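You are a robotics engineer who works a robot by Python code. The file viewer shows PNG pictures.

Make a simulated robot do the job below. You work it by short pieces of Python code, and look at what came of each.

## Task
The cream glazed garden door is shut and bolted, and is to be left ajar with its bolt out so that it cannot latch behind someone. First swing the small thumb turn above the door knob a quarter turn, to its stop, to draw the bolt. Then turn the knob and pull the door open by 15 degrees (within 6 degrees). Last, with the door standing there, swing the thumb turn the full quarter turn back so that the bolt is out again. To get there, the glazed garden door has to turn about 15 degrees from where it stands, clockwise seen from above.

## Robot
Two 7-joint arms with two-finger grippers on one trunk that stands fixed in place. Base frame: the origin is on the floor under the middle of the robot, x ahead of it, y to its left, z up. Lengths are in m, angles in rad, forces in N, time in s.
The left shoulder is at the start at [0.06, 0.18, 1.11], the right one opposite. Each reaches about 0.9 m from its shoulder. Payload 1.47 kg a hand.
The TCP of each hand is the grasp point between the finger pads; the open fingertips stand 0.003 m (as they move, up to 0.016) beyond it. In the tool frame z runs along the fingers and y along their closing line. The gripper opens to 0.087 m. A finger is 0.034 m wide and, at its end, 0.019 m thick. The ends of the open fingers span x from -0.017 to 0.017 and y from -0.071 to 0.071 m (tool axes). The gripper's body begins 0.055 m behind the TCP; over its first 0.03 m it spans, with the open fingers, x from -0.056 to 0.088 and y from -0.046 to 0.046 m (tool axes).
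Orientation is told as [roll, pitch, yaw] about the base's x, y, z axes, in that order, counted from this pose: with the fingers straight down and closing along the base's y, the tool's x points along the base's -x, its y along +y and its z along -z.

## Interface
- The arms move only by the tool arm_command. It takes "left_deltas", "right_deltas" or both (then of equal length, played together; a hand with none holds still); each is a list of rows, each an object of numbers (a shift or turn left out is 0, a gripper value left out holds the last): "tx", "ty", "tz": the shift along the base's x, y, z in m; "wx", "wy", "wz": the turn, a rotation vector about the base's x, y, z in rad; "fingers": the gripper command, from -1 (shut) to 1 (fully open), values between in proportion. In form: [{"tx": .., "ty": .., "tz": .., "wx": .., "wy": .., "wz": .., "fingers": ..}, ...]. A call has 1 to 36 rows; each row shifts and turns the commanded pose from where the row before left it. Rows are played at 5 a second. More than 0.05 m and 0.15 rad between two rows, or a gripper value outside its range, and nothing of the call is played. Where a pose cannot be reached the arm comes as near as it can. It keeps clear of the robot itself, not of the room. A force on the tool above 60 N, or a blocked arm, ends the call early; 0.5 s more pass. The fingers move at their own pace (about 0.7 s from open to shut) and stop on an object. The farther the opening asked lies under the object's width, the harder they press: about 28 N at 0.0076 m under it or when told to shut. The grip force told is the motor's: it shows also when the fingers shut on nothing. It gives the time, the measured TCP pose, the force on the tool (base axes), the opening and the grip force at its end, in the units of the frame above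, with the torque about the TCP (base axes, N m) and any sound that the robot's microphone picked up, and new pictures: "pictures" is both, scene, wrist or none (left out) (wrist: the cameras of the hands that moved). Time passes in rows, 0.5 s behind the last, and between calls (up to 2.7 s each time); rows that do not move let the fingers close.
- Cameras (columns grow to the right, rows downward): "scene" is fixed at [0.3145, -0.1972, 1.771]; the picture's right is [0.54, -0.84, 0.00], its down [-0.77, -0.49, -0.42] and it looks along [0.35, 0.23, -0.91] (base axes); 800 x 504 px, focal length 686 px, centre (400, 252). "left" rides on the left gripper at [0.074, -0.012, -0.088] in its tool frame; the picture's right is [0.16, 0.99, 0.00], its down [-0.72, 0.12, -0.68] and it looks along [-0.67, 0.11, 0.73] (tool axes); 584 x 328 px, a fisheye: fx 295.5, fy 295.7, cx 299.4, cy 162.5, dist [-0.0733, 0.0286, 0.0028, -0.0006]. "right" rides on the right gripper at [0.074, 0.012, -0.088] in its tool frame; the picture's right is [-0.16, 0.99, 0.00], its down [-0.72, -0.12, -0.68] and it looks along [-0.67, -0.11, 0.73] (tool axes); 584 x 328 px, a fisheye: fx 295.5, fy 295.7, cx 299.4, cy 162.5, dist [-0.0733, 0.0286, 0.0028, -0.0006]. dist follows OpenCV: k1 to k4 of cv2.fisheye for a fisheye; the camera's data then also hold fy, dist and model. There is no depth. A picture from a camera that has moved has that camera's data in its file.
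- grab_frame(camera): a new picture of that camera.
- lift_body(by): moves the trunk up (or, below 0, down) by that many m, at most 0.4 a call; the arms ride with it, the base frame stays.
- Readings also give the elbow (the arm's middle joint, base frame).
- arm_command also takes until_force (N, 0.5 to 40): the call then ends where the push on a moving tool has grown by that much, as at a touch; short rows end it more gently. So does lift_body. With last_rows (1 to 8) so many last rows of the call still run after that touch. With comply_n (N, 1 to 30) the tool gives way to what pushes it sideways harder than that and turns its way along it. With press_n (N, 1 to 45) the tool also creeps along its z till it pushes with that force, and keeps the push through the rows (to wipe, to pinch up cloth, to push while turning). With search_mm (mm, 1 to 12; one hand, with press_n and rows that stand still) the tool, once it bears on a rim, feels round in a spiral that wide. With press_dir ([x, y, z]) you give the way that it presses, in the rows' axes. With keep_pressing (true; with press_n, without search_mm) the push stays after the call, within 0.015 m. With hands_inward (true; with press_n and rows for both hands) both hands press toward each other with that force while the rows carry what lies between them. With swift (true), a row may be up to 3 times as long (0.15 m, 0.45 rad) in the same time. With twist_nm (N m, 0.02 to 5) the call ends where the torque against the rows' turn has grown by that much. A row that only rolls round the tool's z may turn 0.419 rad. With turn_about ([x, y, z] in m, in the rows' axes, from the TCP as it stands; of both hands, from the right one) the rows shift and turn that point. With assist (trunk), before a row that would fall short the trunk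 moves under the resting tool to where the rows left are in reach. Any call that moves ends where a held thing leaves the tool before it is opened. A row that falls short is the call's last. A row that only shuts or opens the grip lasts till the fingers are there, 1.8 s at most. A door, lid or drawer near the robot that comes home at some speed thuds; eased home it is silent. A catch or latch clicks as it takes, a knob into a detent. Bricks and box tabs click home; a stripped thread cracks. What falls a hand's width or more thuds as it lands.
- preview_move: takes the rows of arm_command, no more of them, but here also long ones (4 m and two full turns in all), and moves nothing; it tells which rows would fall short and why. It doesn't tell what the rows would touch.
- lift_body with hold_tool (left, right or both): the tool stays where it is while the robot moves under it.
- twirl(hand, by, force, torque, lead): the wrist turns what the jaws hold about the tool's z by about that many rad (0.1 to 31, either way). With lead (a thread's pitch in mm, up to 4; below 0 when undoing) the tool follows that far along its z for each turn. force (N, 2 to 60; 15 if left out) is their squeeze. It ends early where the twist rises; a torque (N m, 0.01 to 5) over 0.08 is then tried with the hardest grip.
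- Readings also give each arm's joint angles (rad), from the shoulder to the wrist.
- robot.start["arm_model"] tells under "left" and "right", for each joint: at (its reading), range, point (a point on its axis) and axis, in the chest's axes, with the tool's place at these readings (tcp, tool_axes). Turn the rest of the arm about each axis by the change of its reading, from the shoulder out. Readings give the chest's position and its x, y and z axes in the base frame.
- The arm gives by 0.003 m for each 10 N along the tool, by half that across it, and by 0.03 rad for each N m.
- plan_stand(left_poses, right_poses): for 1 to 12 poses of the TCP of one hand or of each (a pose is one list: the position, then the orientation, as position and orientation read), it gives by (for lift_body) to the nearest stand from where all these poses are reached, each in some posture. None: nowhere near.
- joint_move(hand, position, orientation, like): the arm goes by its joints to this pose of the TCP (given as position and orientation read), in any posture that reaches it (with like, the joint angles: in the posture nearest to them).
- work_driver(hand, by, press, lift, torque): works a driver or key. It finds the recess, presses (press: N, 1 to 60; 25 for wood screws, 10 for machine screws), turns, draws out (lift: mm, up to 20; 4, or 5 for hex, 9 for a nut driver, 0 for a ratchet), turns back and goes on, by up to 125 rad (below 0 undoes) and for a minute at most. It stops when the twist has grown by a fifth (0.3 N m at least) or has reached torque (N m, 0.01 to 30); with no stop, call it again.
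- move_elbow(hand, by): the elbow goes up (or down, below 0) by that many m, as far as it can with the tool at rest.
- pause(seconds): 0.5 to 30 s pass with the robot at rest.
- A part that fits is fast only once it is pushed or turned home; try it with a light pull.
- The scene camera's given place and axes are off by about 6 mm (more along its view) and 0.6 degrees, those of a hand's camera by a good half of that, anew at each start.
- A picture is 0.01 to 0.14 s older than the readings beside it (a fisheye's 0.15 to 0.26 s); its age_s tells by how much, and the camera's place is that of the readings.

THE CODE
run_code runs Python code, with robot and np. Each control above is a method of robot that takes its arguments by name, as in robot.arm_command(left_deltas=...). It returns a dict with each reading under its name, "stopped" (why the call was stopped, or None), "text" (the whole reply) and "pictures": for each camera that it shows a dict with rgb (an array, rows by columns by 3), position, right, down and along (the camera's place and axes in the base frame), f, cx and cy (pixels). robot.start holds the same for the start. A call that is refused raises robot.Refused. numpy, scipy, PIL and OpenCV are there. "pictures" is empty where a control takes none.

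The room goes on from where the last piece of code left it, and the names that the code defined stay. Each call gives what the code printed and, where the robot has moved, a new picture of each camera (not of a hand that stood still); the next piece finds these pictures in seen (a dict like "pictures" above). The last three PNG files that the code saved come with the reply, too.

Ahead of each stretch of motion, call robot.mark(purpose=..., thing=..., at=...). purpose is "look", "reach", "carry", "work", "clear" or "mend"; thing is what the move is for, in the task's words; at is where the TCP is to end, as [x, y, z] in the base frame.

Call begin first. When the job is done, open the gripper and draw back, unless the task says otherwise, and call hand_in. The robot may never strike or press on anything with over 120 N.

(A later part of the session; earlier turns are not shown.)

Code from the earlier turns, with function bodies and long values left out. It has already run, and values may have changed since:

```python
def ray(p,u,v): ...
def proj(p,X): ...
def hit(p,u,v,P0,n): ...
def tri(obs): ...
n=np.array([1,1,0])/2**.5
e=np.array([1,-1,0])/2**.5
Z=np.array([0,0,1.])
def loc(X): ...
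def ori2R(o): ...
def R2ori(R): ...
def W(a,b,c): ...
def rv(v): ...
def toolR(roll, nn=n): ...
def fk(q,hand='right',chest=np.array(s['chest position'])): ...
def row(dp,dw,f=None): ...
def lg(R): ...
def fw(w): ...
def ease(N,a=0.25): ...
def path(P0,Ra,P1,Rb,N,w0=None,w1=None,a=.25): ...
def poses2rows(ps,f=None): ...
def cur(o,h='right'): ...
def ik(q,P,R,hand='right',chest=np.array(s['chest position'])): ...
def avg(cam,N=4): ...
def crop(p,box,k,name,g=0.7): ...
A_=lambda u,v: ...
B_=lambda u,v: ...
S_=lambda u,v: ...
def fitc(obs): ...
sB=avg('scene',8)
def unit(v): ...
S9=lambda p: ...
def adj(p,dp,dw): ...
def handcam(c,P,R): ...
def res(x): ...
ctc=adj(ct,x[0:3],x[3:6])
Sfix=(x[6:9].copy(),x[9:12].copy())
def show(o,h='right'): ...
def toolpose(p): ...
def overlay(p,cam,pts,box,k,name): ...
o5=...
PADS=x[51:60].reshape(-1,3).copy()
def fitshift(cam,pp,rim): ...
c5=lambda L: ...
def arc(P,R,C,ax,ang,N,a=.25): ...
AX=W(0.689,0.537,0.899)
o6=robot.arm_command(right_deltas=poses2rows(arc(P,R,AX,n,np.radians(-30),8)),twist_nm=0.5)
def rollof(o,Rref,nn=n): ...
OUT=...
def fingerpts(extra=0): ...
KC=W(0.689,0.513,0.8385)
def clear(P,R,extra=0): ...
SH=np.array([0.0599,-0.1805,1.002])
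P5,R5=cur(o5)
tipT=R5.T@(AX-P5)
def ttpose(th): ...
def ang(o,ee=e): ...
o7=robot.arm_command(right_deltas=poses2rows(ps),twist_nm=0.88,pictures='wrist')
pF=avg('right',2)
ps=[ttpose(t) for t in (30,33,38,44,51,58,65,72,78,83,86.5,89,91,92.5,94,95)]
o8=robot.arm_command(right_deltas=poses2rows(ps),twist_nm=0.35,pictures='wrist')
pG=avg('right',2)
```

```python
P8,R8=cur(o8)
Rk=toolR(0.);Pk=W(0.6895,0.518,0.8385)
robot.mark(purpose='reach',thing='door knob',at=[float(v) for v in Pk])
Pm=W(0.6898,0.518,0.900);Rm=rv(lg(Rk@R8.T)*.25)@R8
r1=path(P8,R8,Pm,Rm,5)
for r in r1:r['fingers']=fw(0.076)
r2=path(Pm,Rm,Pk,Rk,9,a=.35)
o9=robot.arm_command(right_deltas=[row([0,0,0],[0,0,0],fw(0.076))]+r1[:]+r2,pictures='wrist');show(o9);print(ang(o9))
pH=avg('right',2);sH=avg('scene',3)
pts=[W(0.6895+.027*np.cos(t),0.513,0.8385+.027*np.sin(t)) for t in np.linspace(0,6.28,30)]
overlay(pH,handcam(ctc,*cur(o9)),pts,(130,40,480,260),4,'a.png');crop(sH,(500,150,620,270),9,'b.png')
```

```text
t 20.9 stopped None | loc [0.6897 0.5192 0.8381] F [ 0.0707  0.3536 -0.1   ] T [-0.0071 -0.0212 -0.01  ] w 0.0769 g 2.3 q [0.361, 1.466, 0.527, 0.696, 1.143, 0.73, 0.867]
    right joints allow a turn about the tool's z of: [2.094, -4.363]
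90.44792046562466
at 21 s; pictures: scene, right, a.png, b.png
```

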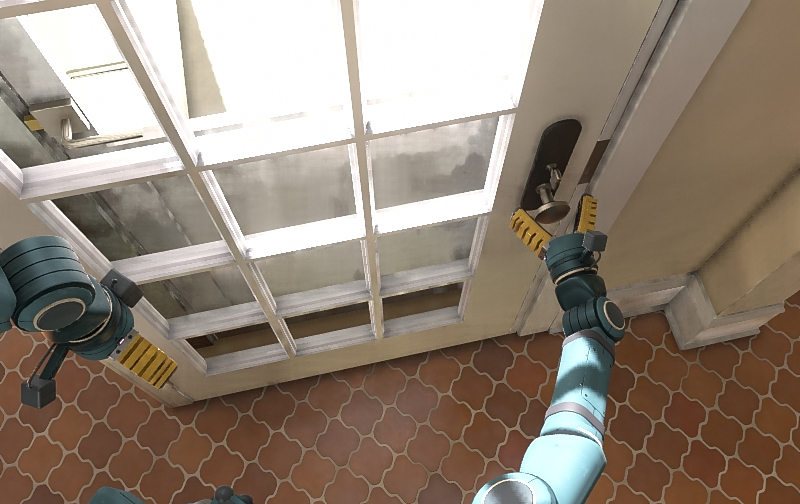

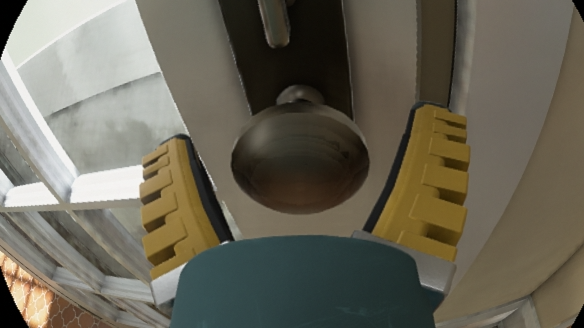

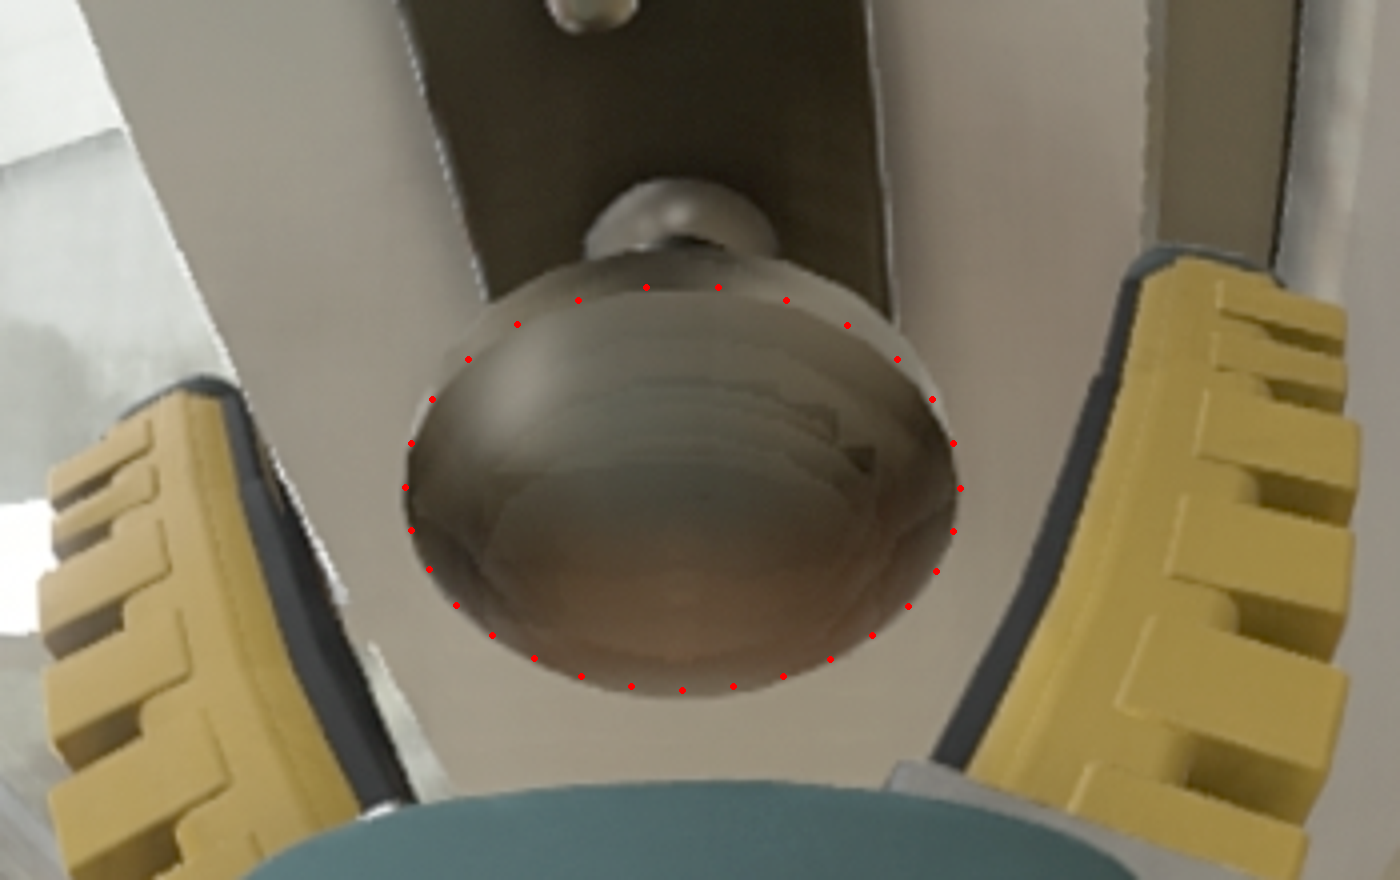

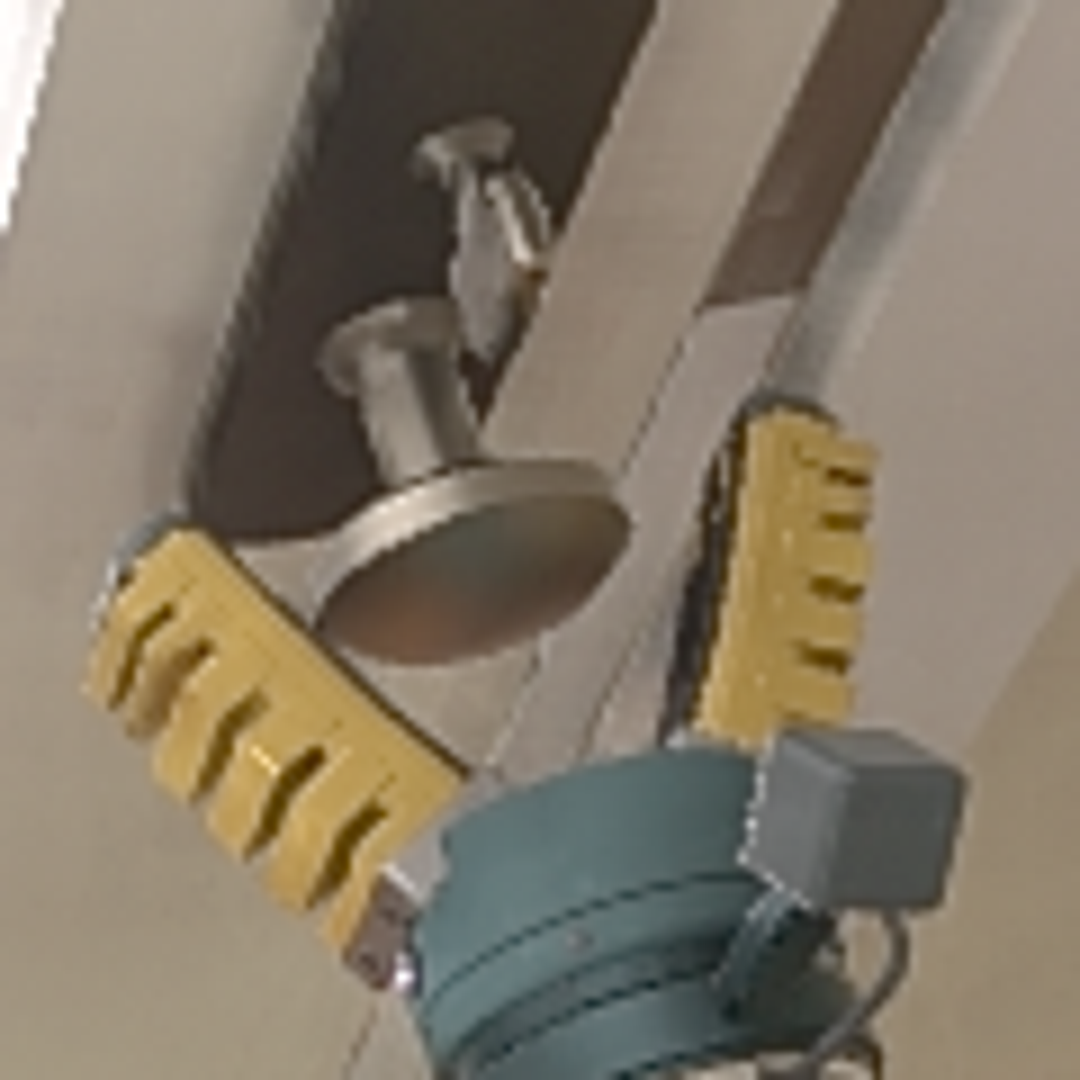

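```python
o10=robot.arm_command(right_deltas=[row([0,0,0],[0,0,0],-1)]*2);show(o10)
pI=avg('right',2);crop(pI,(130,40,480,260),4,'a.png')
if 0.045<o10['right_gripper_width']<0.062:
    robot.mark(purpose='work',thing='door knob',at=[float(v) for v in Pk])
    rr=[row([0,0,0],n*np.radians(d)) for d in (1.5,3,4.5,5.5,5.5,5.5,4.5)]
    o11=robot.arm_command(right_deltas=rr,twist_nm=0.9,pictures='wrist');show(o11);print(ang(o11))
```

```text
t 21.9 stopped None | loc [0.6906 0.5192 0.8383] F [-1.4849  1.9092  0.5   ] T [-0.0283 -0.0141  0.03  ] w 0.0544 g 25.1 q [0.363, 1.466, 0.532, 0.702, 1.148, 0.721, 0.859]
    right joints allow a turn about the tool's z of: [2.094, -4.363]
t 24.7 stopped None | loc [0.6902 0.5185 0.8381] F [1.2728 1.2728 0.1   ] T [ 0.0141 -0.7212  0.02  ] w 0.0539 g 25.4 q [0.354, 1.457, 0.496, 0.705, 1.192, 0.74, 1.34]
    right joints allow a turn about the tool's z of: [1.571, -4.887]
118.69323729323884
at 25 s; pictures: scene, right, a.png
```

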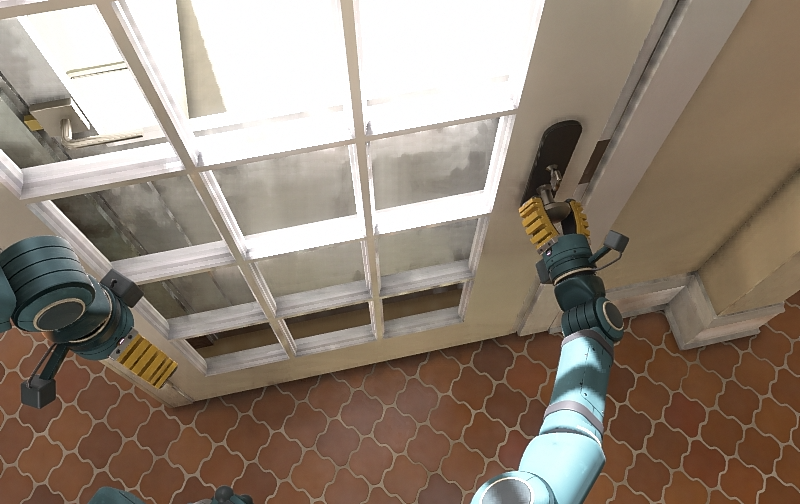

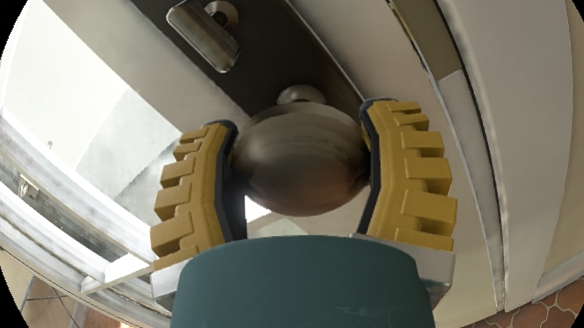

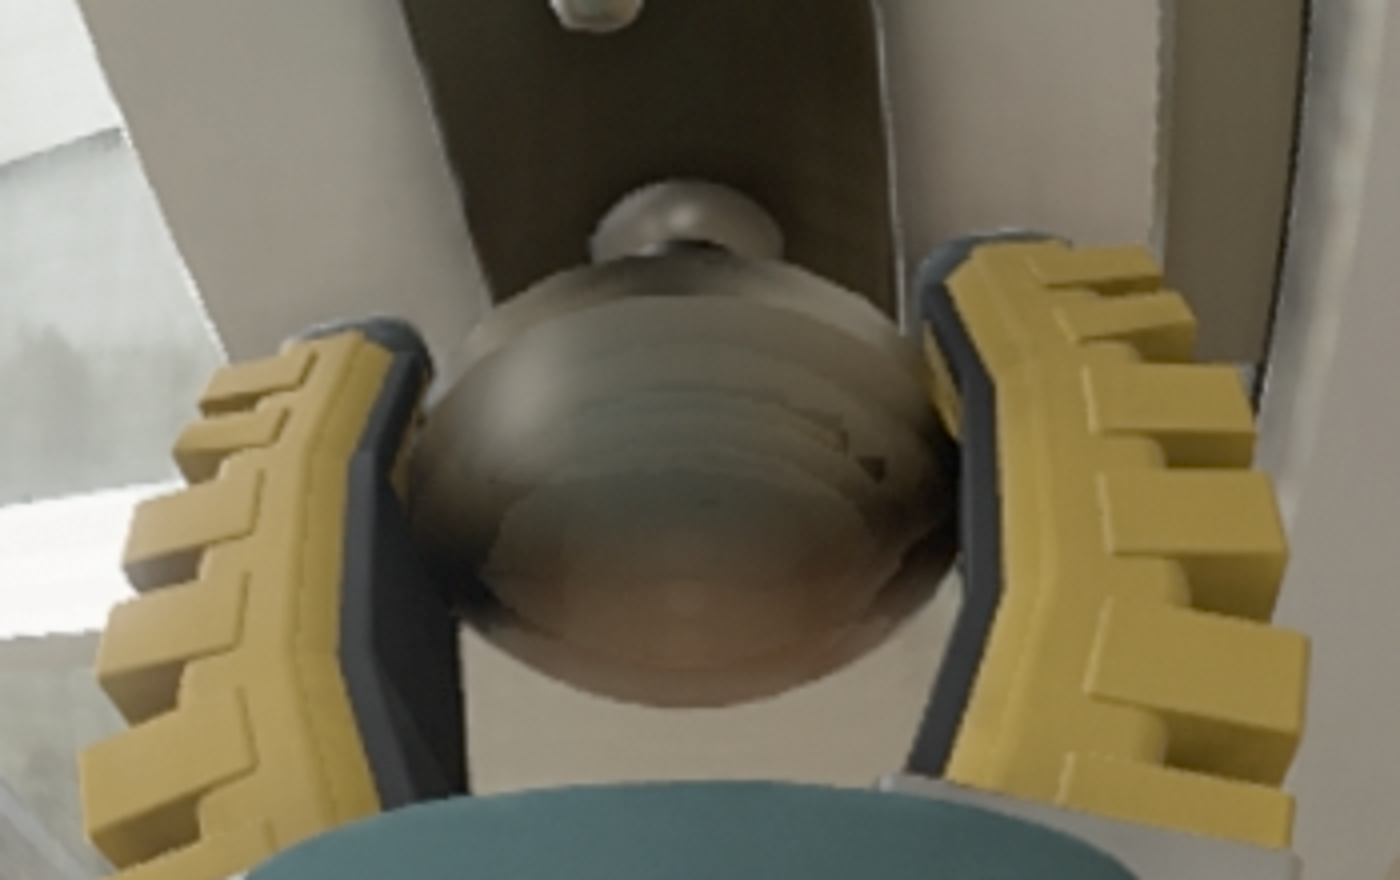

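```python
rr=[row([0,0,0],n*np.radians(d)) for d in (2,3,3.5,3.5,3,3,2.5,2.5,2)]
o12=robot.arm_command(right_deltas=rr,twist_nm=0.55,pictures='wrist');show(o12);print(ang(o12))
```

```text
t 26.7 stopped None | loc [0.6902 0.5184 0.8381] F [2.3335 0.9192 2.5   ] T [-0.0283 -0.4525  0.04  ] w 0.0537 g 25.6 q [0.346, 1.456, 0.466, 0.705, 1.229, 0.754, 1.777]
    right joints allow a turn about the tool's z of: [1.222, -5.061]
144.30470999440033
at 27 s; pictures: scene, right
```

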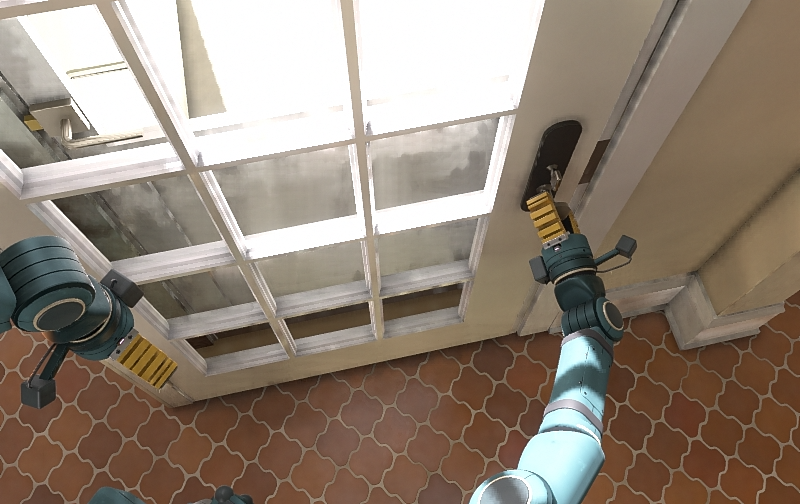

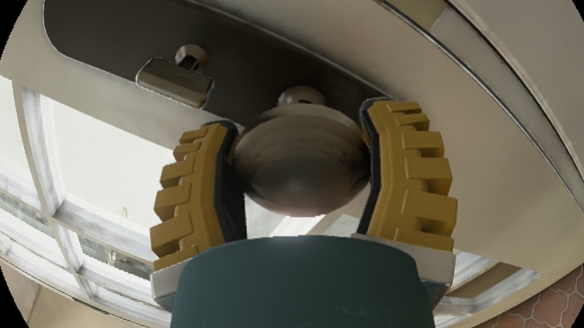

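```python
pJ=avg('right',8)
crop(pI,(215,75,395,225),7,'a.png',.55);crop(o11['pictures']['right'],(215,75,395,225),7,'b.png',.55);crop(pJ,(215,75,395,225),7,'c.png',.55)
```

```text
at 27 s; pictures: a.png, b.png, c.png
```

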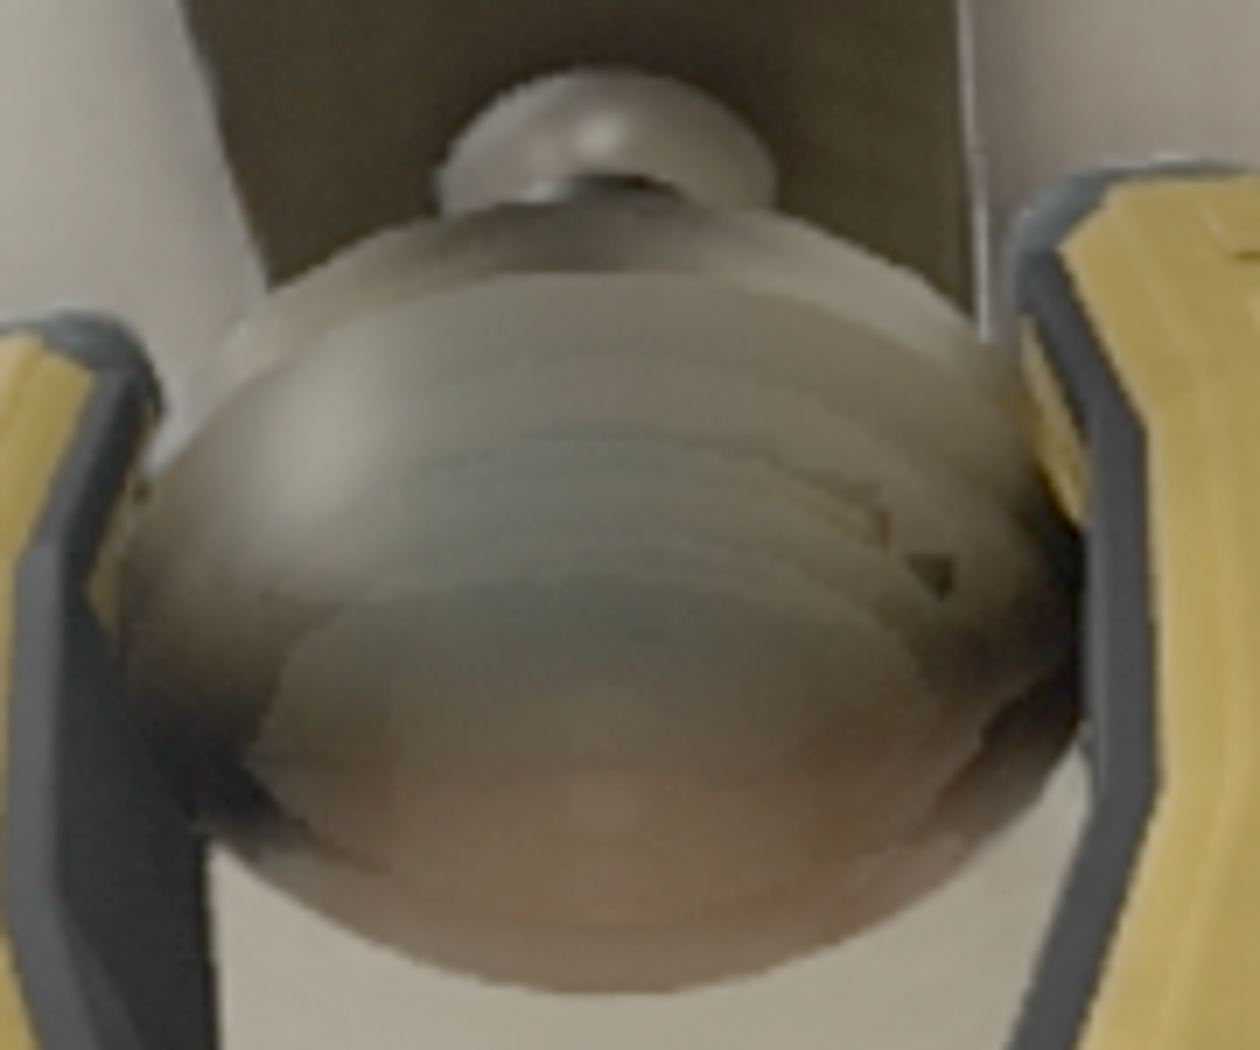

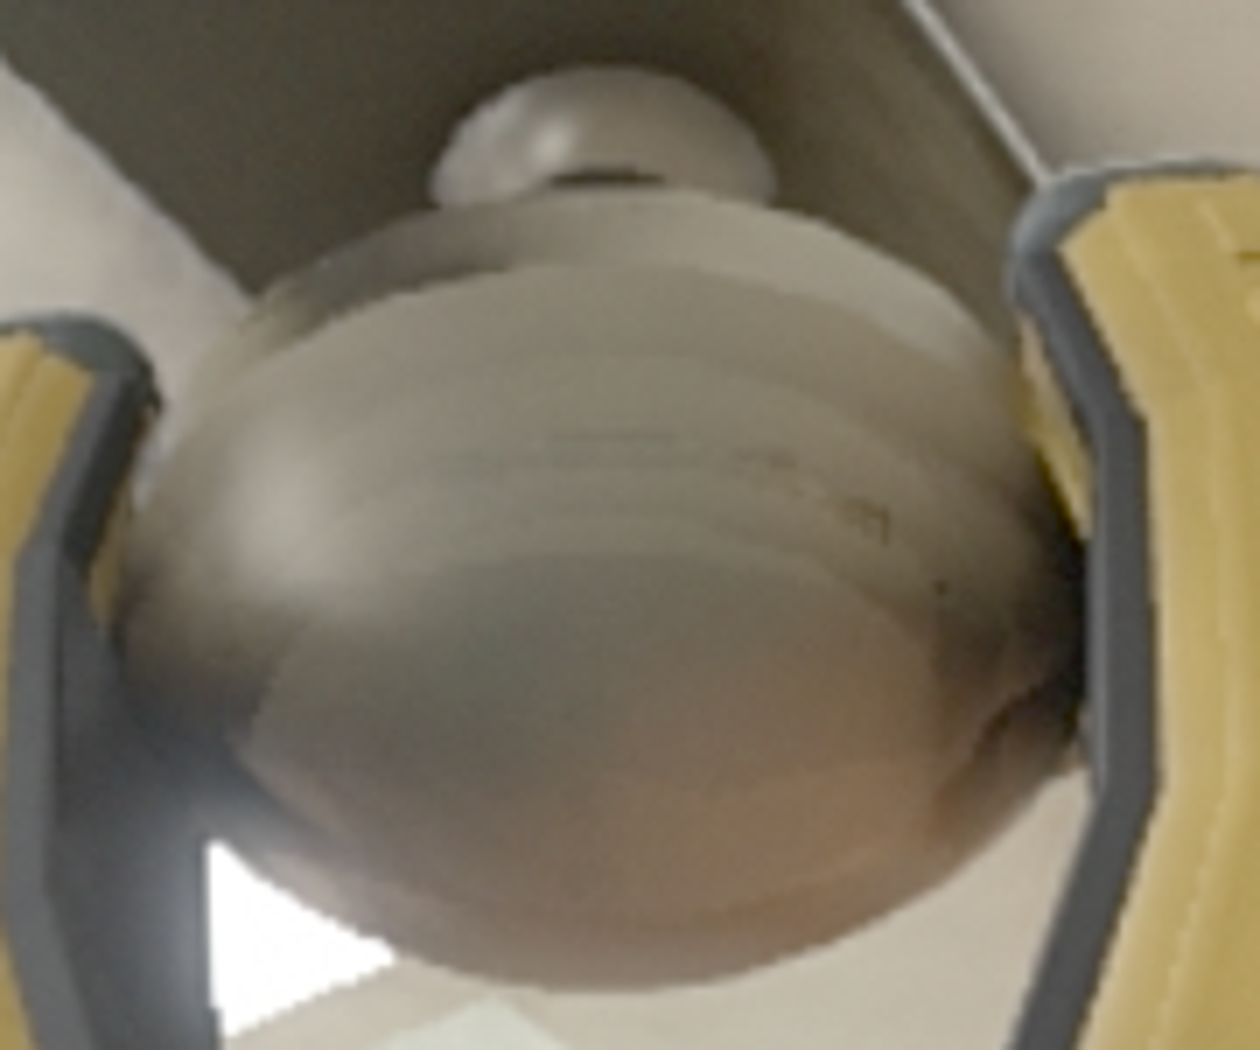

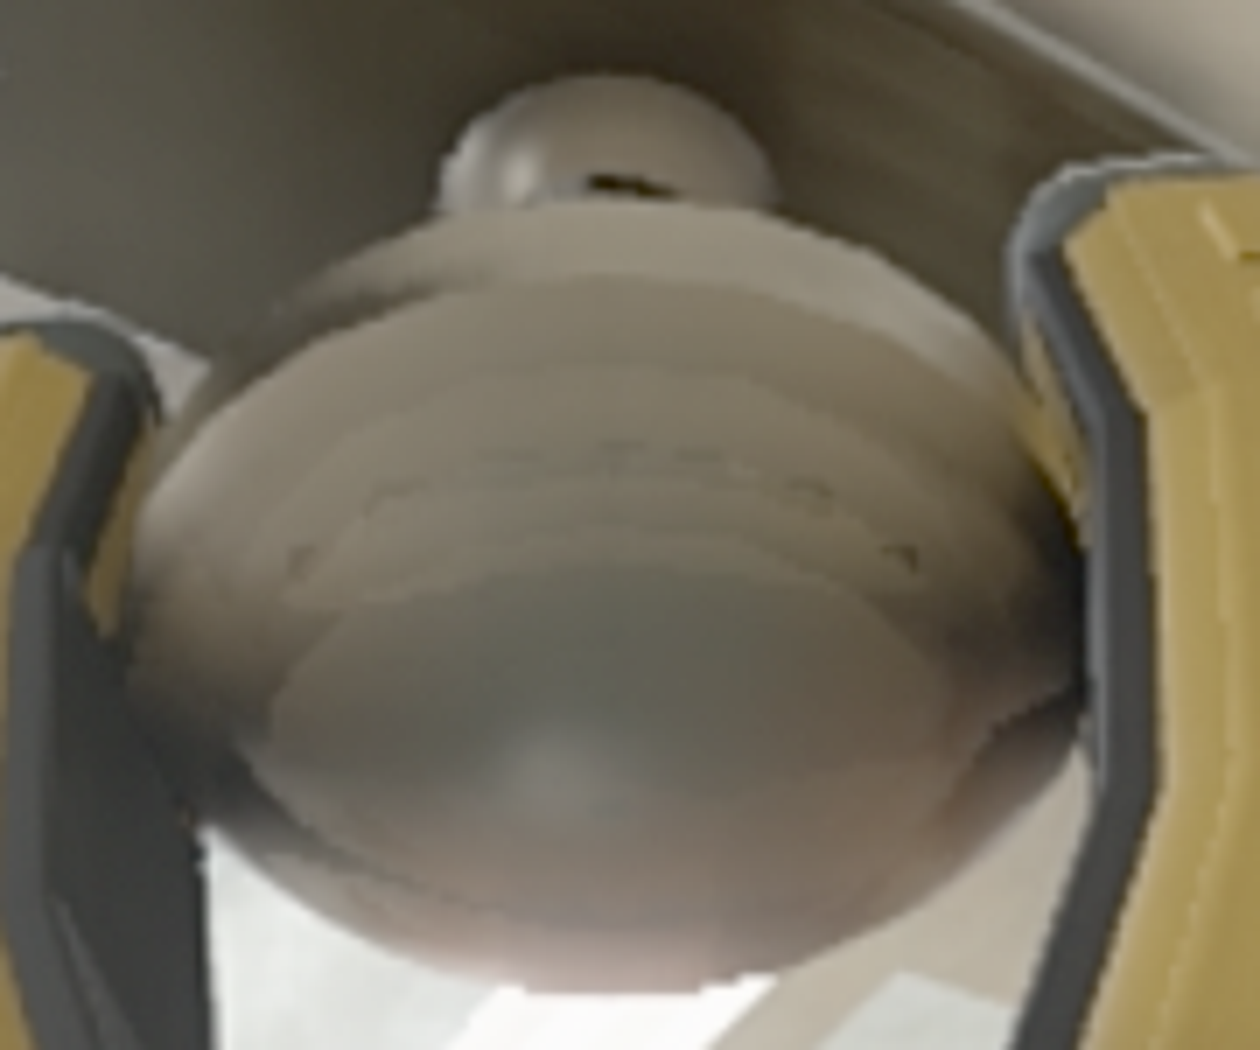

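```python
o13=robot.pause(seconds=1.0);show(o13);print(ang(o13))
sJ=avg('scene',4);crop(sJ,(500,110,640,270),7,'b.png')
```

```text
t 27.7 stopped None | loc [0.6902 0.5184 0.8381] F [2.0506 1.0607 0.6   ] T [ 0.0141 -0.4667  0.01  ] w 0.0537 g 25.2 q [0.346, 1.454, 0.466, 0.705, 1.23, 0.752, 1.777]
144.47659737241955
at 28 s; pictures: scene, b.png
```

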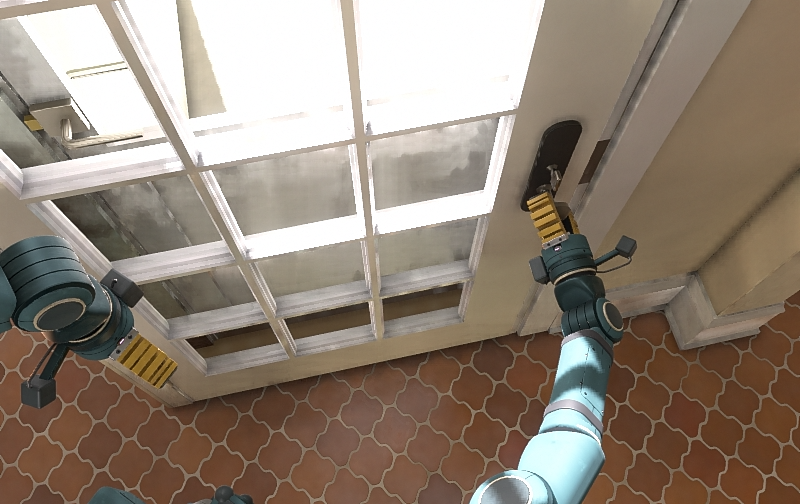

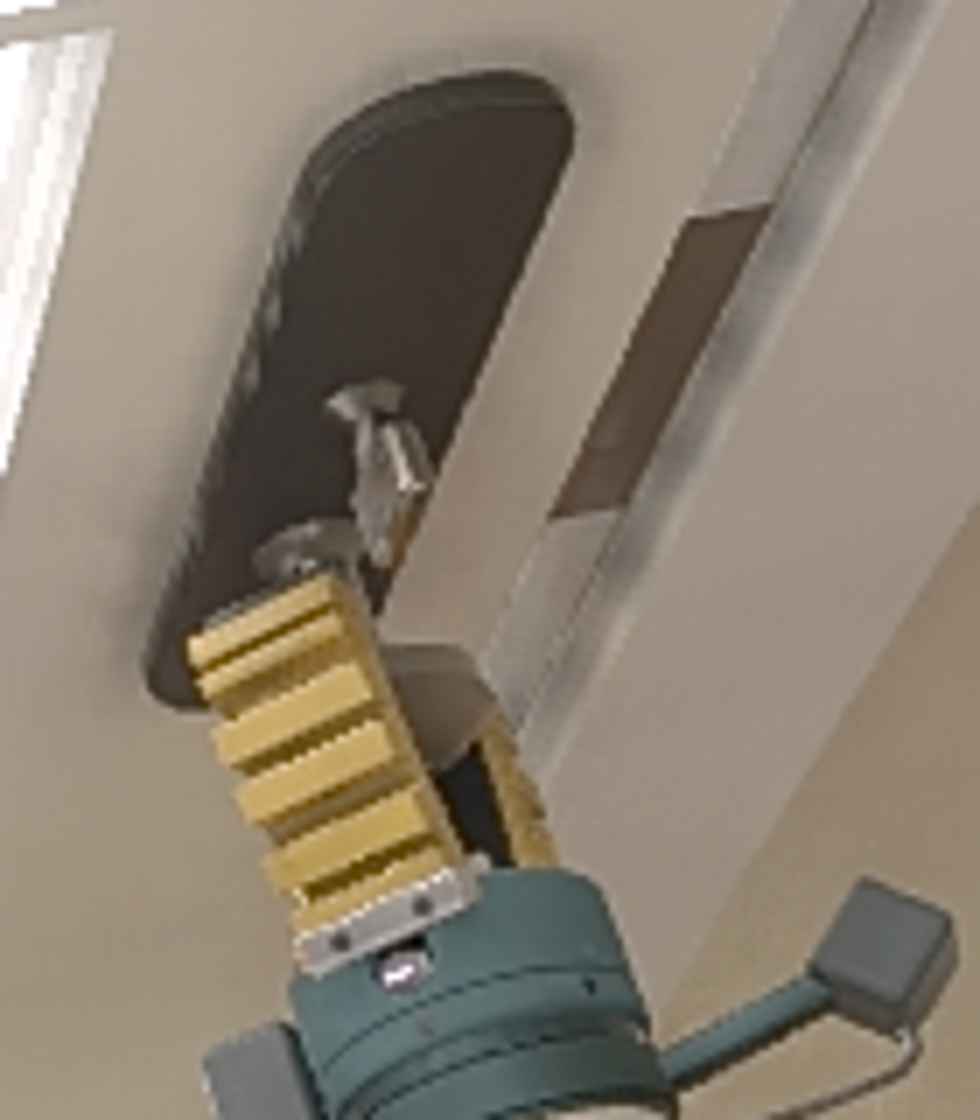

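```python
Sc=adj(sB,*Sfix)
for u,v in ((385/2,803/2),(1,250),(157,373),(490+645/6,90+305/6)): print(loc(hit(Sc,u,v,n*0.57,n)))
H=W(-0.068,0.562,0)
P,R=cur(o13)
robot.mark(purpose='work',thing='glazed garden door',at=[float(v) for v in H+rv(-Z*np.radians(15))@(P-H)])
o14=robot.arm_command(right_deltas=poses2rows(arc(P,R,H,-Z,np.radians(1.5),8,a=.15)),until_force=11,pictures='wrist');show(o14);print(ang(o14))
```

```text
[-0.076   0.57    0.0405]
[-0.0775  0.57    0.948 ]
[-0.0756  0.57    0.318 ]
[0.7563 0.57   0.9337]
t 29.0 stopped stopped in row 4 (right hand): the force on the tool changed by as much as was asked; the commanded pose now lies on the row's line, as far along as the tool got | loc [0.6896 0.5172 0.8363] F [ 1.1314  0.8485 -0.1   ] T [-0.0495  0.0354 -0.01  ] w 0.053 g 24.6 q [0.353, 1.447, 0.473, 0.728, 1.239, 0.74, 1.77]
    right joints allow a turn about the tool's z of: [1.222, -5.411]
    stopped in row 4 (right hand): the force on the tool changed by as much as was asked; the commanded pose now lies on the row's line, as far along as the tool got
145.10650757935085
at 29 s; pictures: scene
```

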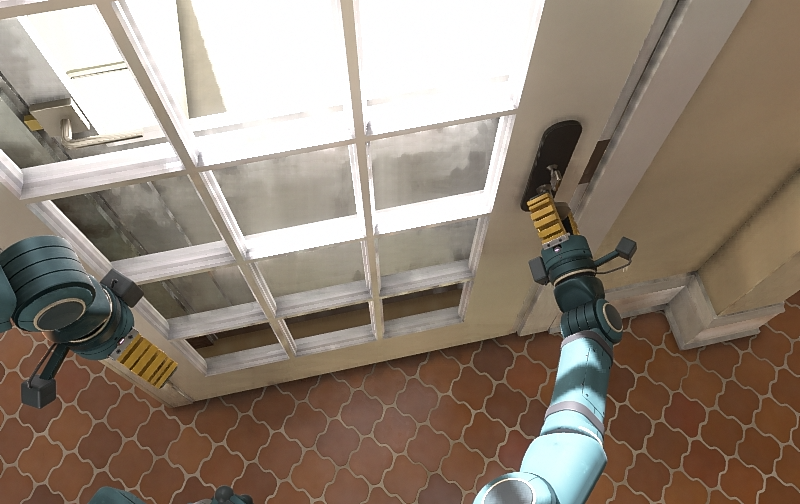

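```python
pK=avg('right',3);crop(pK,(215,75,395,225),6,'a.png',.55)
P,R=cur(o14)
KA=W(0.6898,0.517,0.8375)
robot.mark(purpose='work',thing='door knob',at=[float(v) for v in KA])
o15=robot.arm_command(right_deltas=poses2rows(arc(P,R,KA,n,np.radians(-30),7,a=.2)),twist_nm=0.65,pictures='wrist');show(o15);print(ang(o15))
pK=avg('right',3);crop(pK,(215,75,395,225),6,'b.png',.55)
```

```text
t 30.7 stopped None | loc [0.6898 0.5174 0.8363] F [0.7778 0.3536 0.4   ] T [ 0.0566  0.2404 -0.06  ] w 0.0534 g 24.9 q [0.365, 1.457, 0.515, 0.723, 1.192, 0.73, 1.269]
    right joints allow a turn about the tool's z of: [1.745, -4.887]
115.8843494497462
at 31 s; pictures: scene, right, a.png, b.png
```

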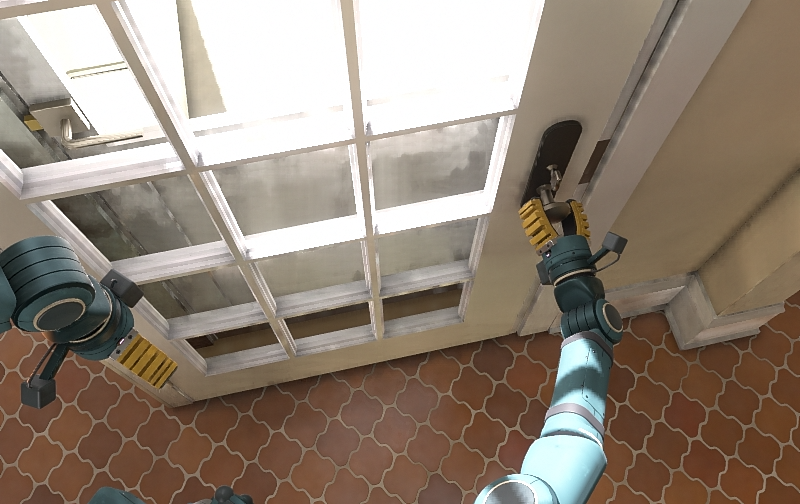

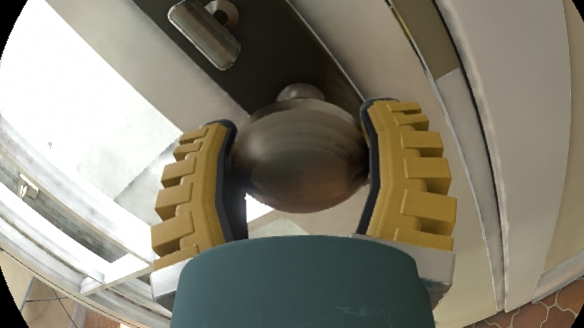

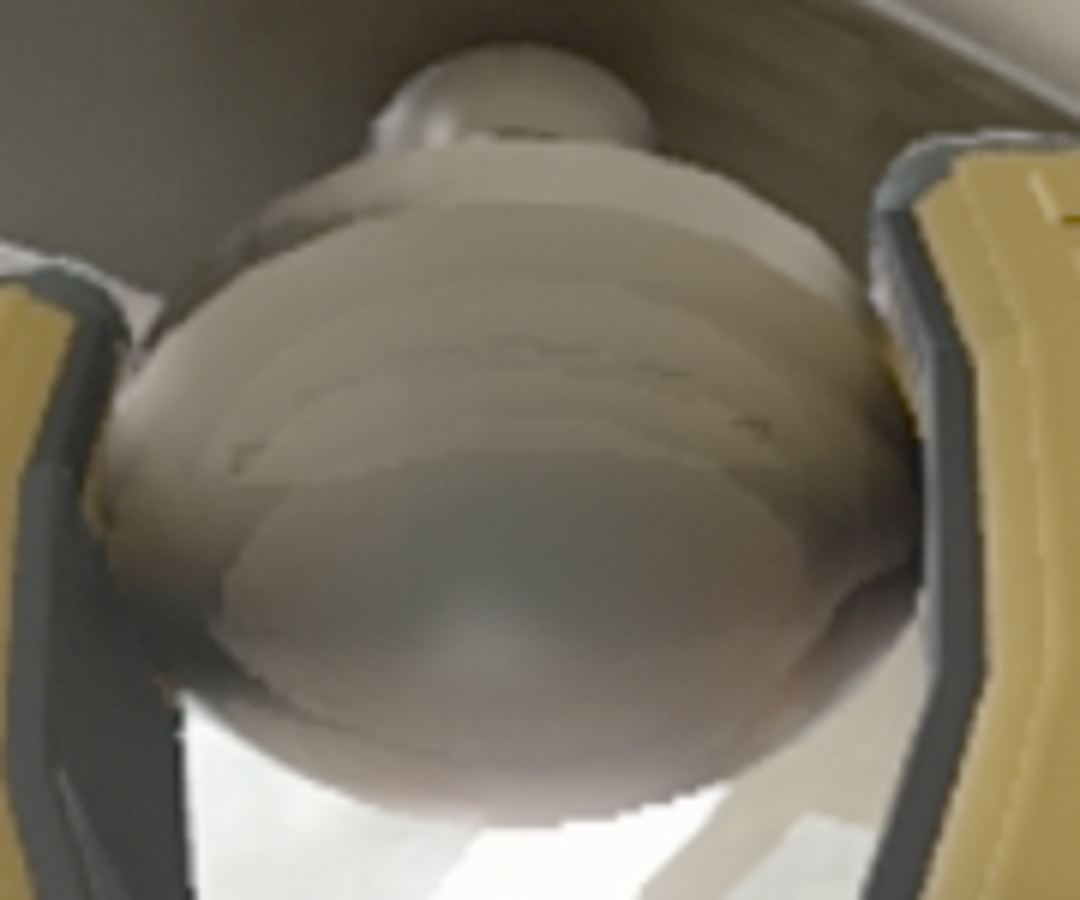

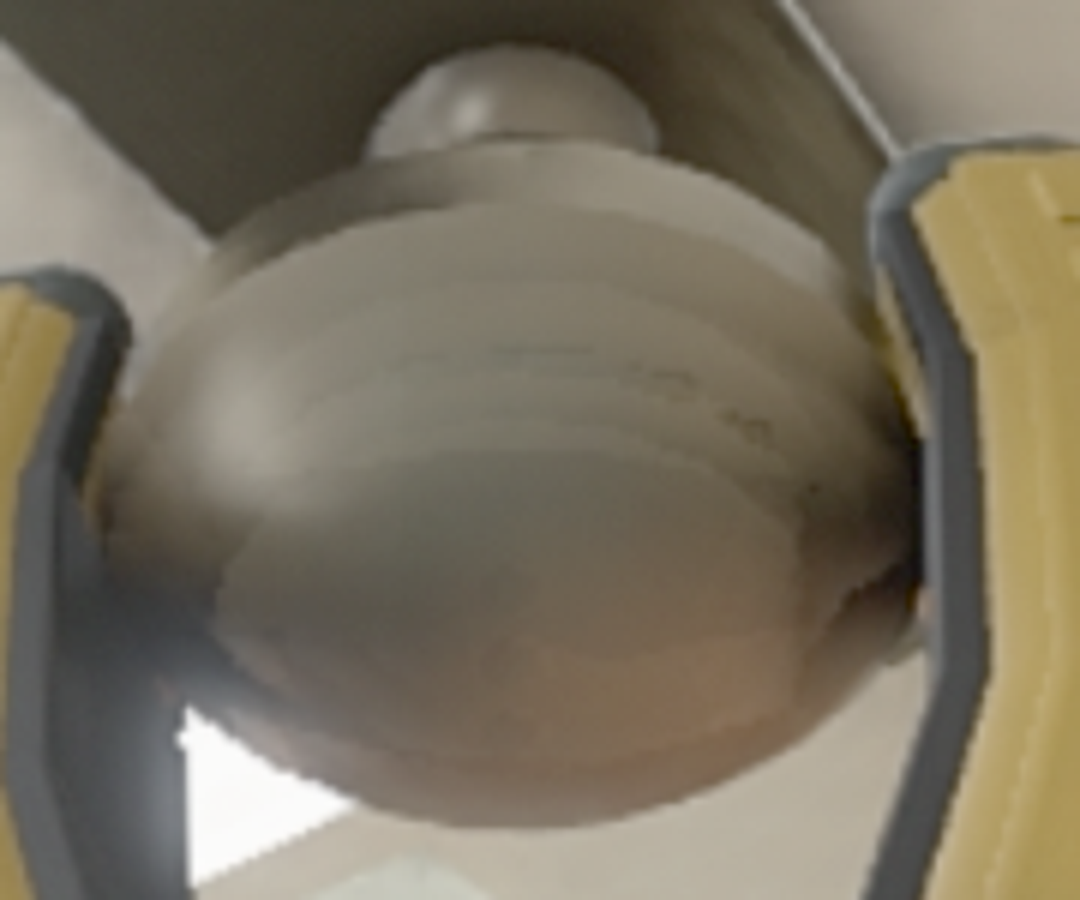

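```python
P,R=cur(o15)
ths=np.cumsum([0,2,3.5,3.5,3.5,3,3,3,3,3,3,3,3])
ps=[(KA+rv(-n*np.radians(t))@(P-KA),rv(-n*np.radians(t))@R) for t in ths]
o16=robot.arm_command(right_deltas=poses2rows(ps),twist_nm=0.33,pictures='wrist');show(o16);print(ang(o16))
```

```text
t 33.0 stopped stopped in row 10 (right hand): the torque grew by the amount asked; the commanded pose is now the measured one | loc [0.6898 0.5161 0.8385] F [-1.6971  0.7071  1.9   ] T [ 0.0283  0.2828 -0.04  ] w 0.0534 g 24.9 q [0.377, 1.464, 0.553, 0.721, 1.152, 0.719, 0.874]
    right joints allow a turn about the tool's z of: [2.094, -4.538]
    stopped in row 10 (right hand): the torque grew by the amount asked; the commanded pose is now the measured one
92.54077047086179
at 33 s; pictures: scene, right
```

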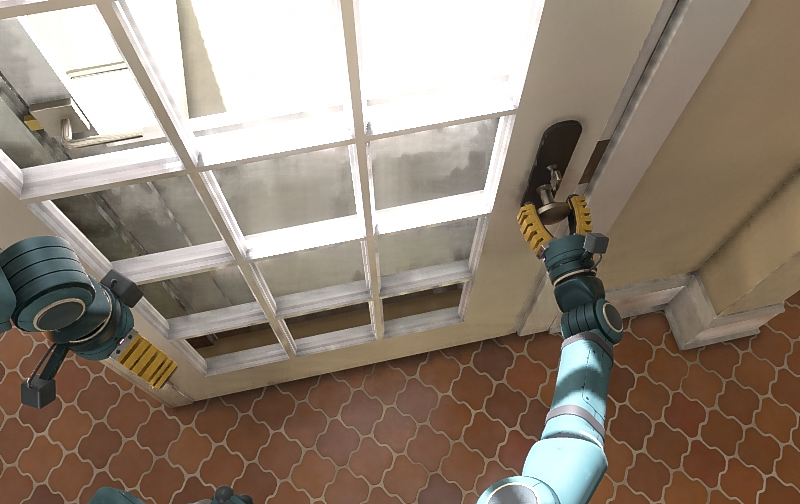

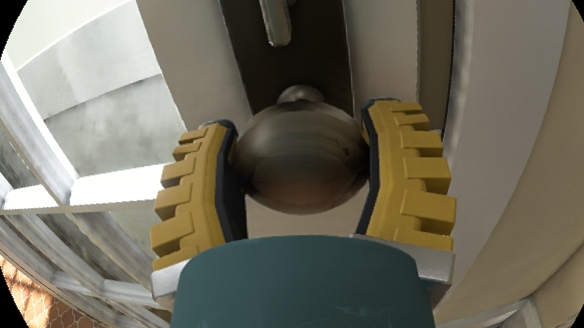

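```python
H=W(-0.076,0.562,0)
P16,R16=cur(o16)
robot.mark(purpose='work',thing='glazed garden door',at=[float(v) for v in H+rv(-Z*np.radians(15))@(P16-H)])
def dp(t,P=P16,R=R16): return H+rv(-Z*np.radians(t))@(P-H),rv(-Z*np.radians(t))@R
o17=robot.arm_command(right_deltas=poses2rows([dp(t) for t in (0,.12,.35,.65,1,1.35,1.7,2.0)]),until_force=16,pictures='wrist');show(o17);print(ang(o17))
```

```text
t 34.8 stopped None | loc [0.6874 0.4904 0.8396] F [-3.3234  0.0707  2.3   ] T [ 0.0849  0.2828 -0.05  ] w 0.0534 g 25.1 q [0.48, 1.398, 0.627, 0.925, 1.218, 0.654, 0.714]
    right joints allow a turn about the tool's z of: [2.269, -4.712]
92.86101099665187
at 35 s; pictures: scene, right
```

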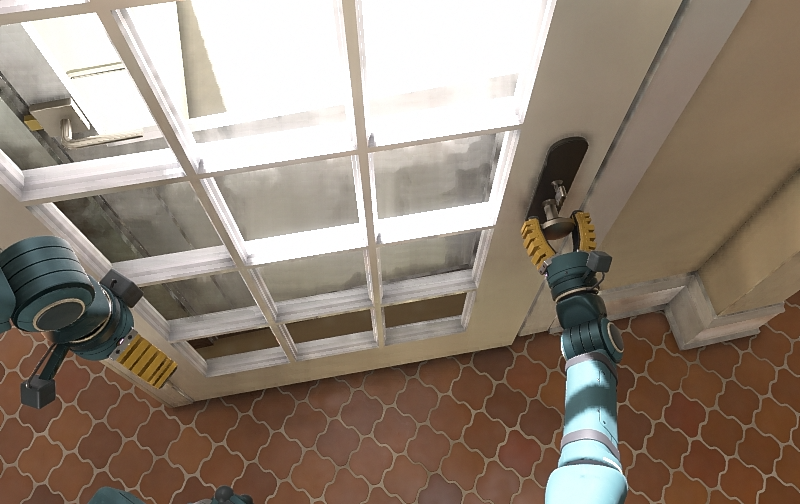

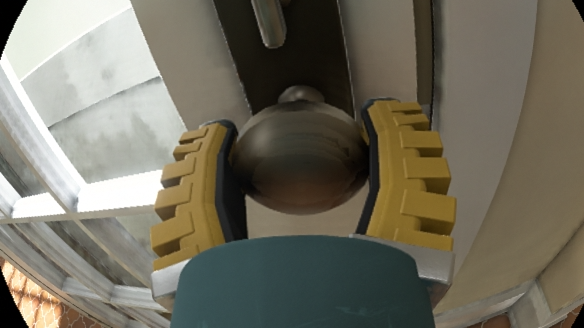

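```python
H=W(-0.076,0.566,0)
rr=poses2rows([dp(2+13*t) for t in ease(20,.3)])
pv=robot.preview_move(right_deltas=rr)['text'];print(pv)
if pv.startswith('every'):
    o18=robot.arm_command(right_deltas=rr,pictures='wrist');show(o18);print(loc(dp(15)[0]))
```

```text
every row is in reach
t 39.0 stopped None | loc [0.652 0.32  0.838] F [0.7071 0.1414 2.6   ] T [0.0141 0.2546 0.07  ] w 0.0534 g 25.5 q [1.045, 1.243, 0.925, 1.731, 1.82, 0.499, -0.223]
    right joints allow a turn about the tool's z of: [4.538, -2.967]
[0.6508 0.3196 0.8385]
at 39 s; pictures: scene, right
```

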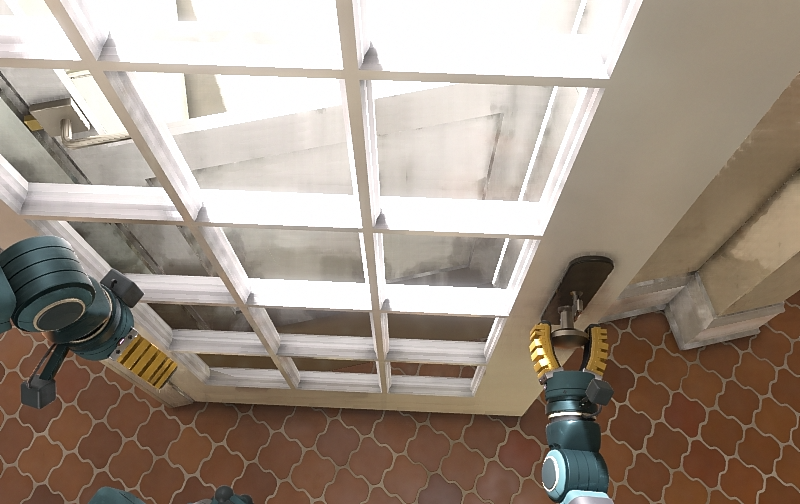

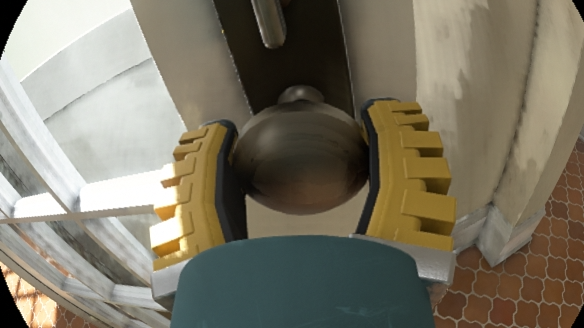

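```python
sK=avg('scene',3);Sc=adj(sK,*Sfix)
def hdir(a,b,c=Sc):
    A=hit(c,*a,[0,0,0],Z);B=hit(c,*b,[0,0,0],Z);return np.degrees(np.arctan2(*(B-A)[1::-1]))
print(hdir((192.5,401.5),(511,331.5)),hdir((195,401),(522,416)),hdir((0,63),(606,84)))
P18,R18=cur(o18);RD=rv(-Z*np.radians(15));n2=RD@n;e2=RD@e
def toD(P,R): return P18+RD@(P-P16),RD@R
def fromD(P,R): return P16+RD.T@(P-P18),RD.T@R
def rigid(th,al=22):
    R=rv(n*np.radians(th))@rv(-Z*np.radians(3))@rv(-e*np.radians(al))@toolR(-np.pi/2)
    return AX-R@tipT,R
for th in range(0,100,10): print(th,round(clear(*rigid(th)),4),round(clear(*rigid(th),extra=.007),4),round(clear(*ttpose(th)),4))
Pt,Rtt=rigid(90);Pt=Pt-n*0.002
print(loc(Pt))
N=14;S=ease(N,.3);wv=lg(Rtt@fromD(P18,R18)[1].T)
def sm(t): t=np.clip(t,0,1);return t*t*(3-2*t)
ps=[]
for i in range(N+1):
    t=i/N;a=sm(t/.7);b=sm((t-.3)/.7);d=Pt-P16
    ps.append(toD(P16+Z*d[2]*a+(d-Z*d[2])*b,rv(wv*b)@fromD(P18,R18)[1]))
rr=[row([0,0,0],[0,0,0],fw(0.073))]+poses2rows(ps,fw(0.073))
for i,r in enumerate(rr):
    if i>=8: r['fingers']=fw(np.interp(i,[7,13],[0.073,0.02]))
print([round(p[0][2],3) for p in ps])
turn=poses2rows([toD(*rigid(t)) for t in np.linspace(90,-3,16)])
print(robot.preview_move(right_deltas=rr+turn)['text'])
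```

```text
-44.766505462977065 -60.11742952249042 -60.0807038546986
0 0.0065 0.0007 0.0065
10 0.0057 -0.0009 0.0057
20 0.0035 -0.0025 0.0033
30 0.0026 -0.0025 0.0025
40 0.0036 0.0002 0.0031
50 0.0062 0.0044 0.0061
60 0.01 0.0099 0.0106
70 0.0142 0.0143 0.015
80 0.017 0.0171 0.0178
90 0.018 0.0181 0.0186
[0.6927 0.5244 0.9006]
[np.float64(0.838), np.float64(0.84), np.float64(0.845), np.float64(0.852), np.float64(0.861), np.float64(0.87), np.float64(0.879), np.float64(0.888), np.float64(0.895), np.float64(0.899), np.float64(0.9), np.float64(0.9), np.float64(0.9), np.float64(0.9), np.float64(0.9)]
every row is in reach
at 39 s; pictures: scene
```

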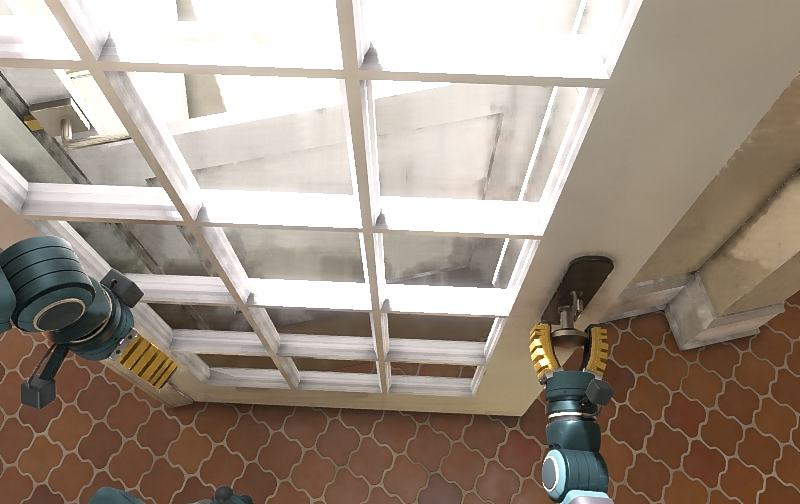

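```python
robot.mark(purpose='reach',thing='thumb turn',at=[float(v) for v in ps[-1][0]])
o19=robot.arm_command(right_deltas=rr,pictures='wrist');show(o19);print(loc(fromD(*cur(o19))[0]),ang(o19,e2))
pL=avg('right',3)
PADV=[AX+rv(n*np.pi/2)@(W(*(X+[-0.001,-0.0015,-0.0015]))-AX) for X in PADS]
cL=handcam(ctc,*fromD(*cur(o19)))
overlay(pL,cL,PADV,(130,40,430,240),5,'a.png')
```

```text
t 42.8 stopped None | loc [0.6561 0.3285 0.8996] F [0.0707 0.0707 0.4   ] T [-0.0212 -0.0071  0.03  ] w 0.021 g 5.1 q [0.852, 1.019, 0.717, 1.501, 1.044, 0.73, 0.733]
    right joints allow a turn about the tool's z of: [2.269, -5.061]
    heard: thud
[0.6915 0.5254 0.9001] 89.30553401598809
at 43 s; pictures: scene, right, a.png
```

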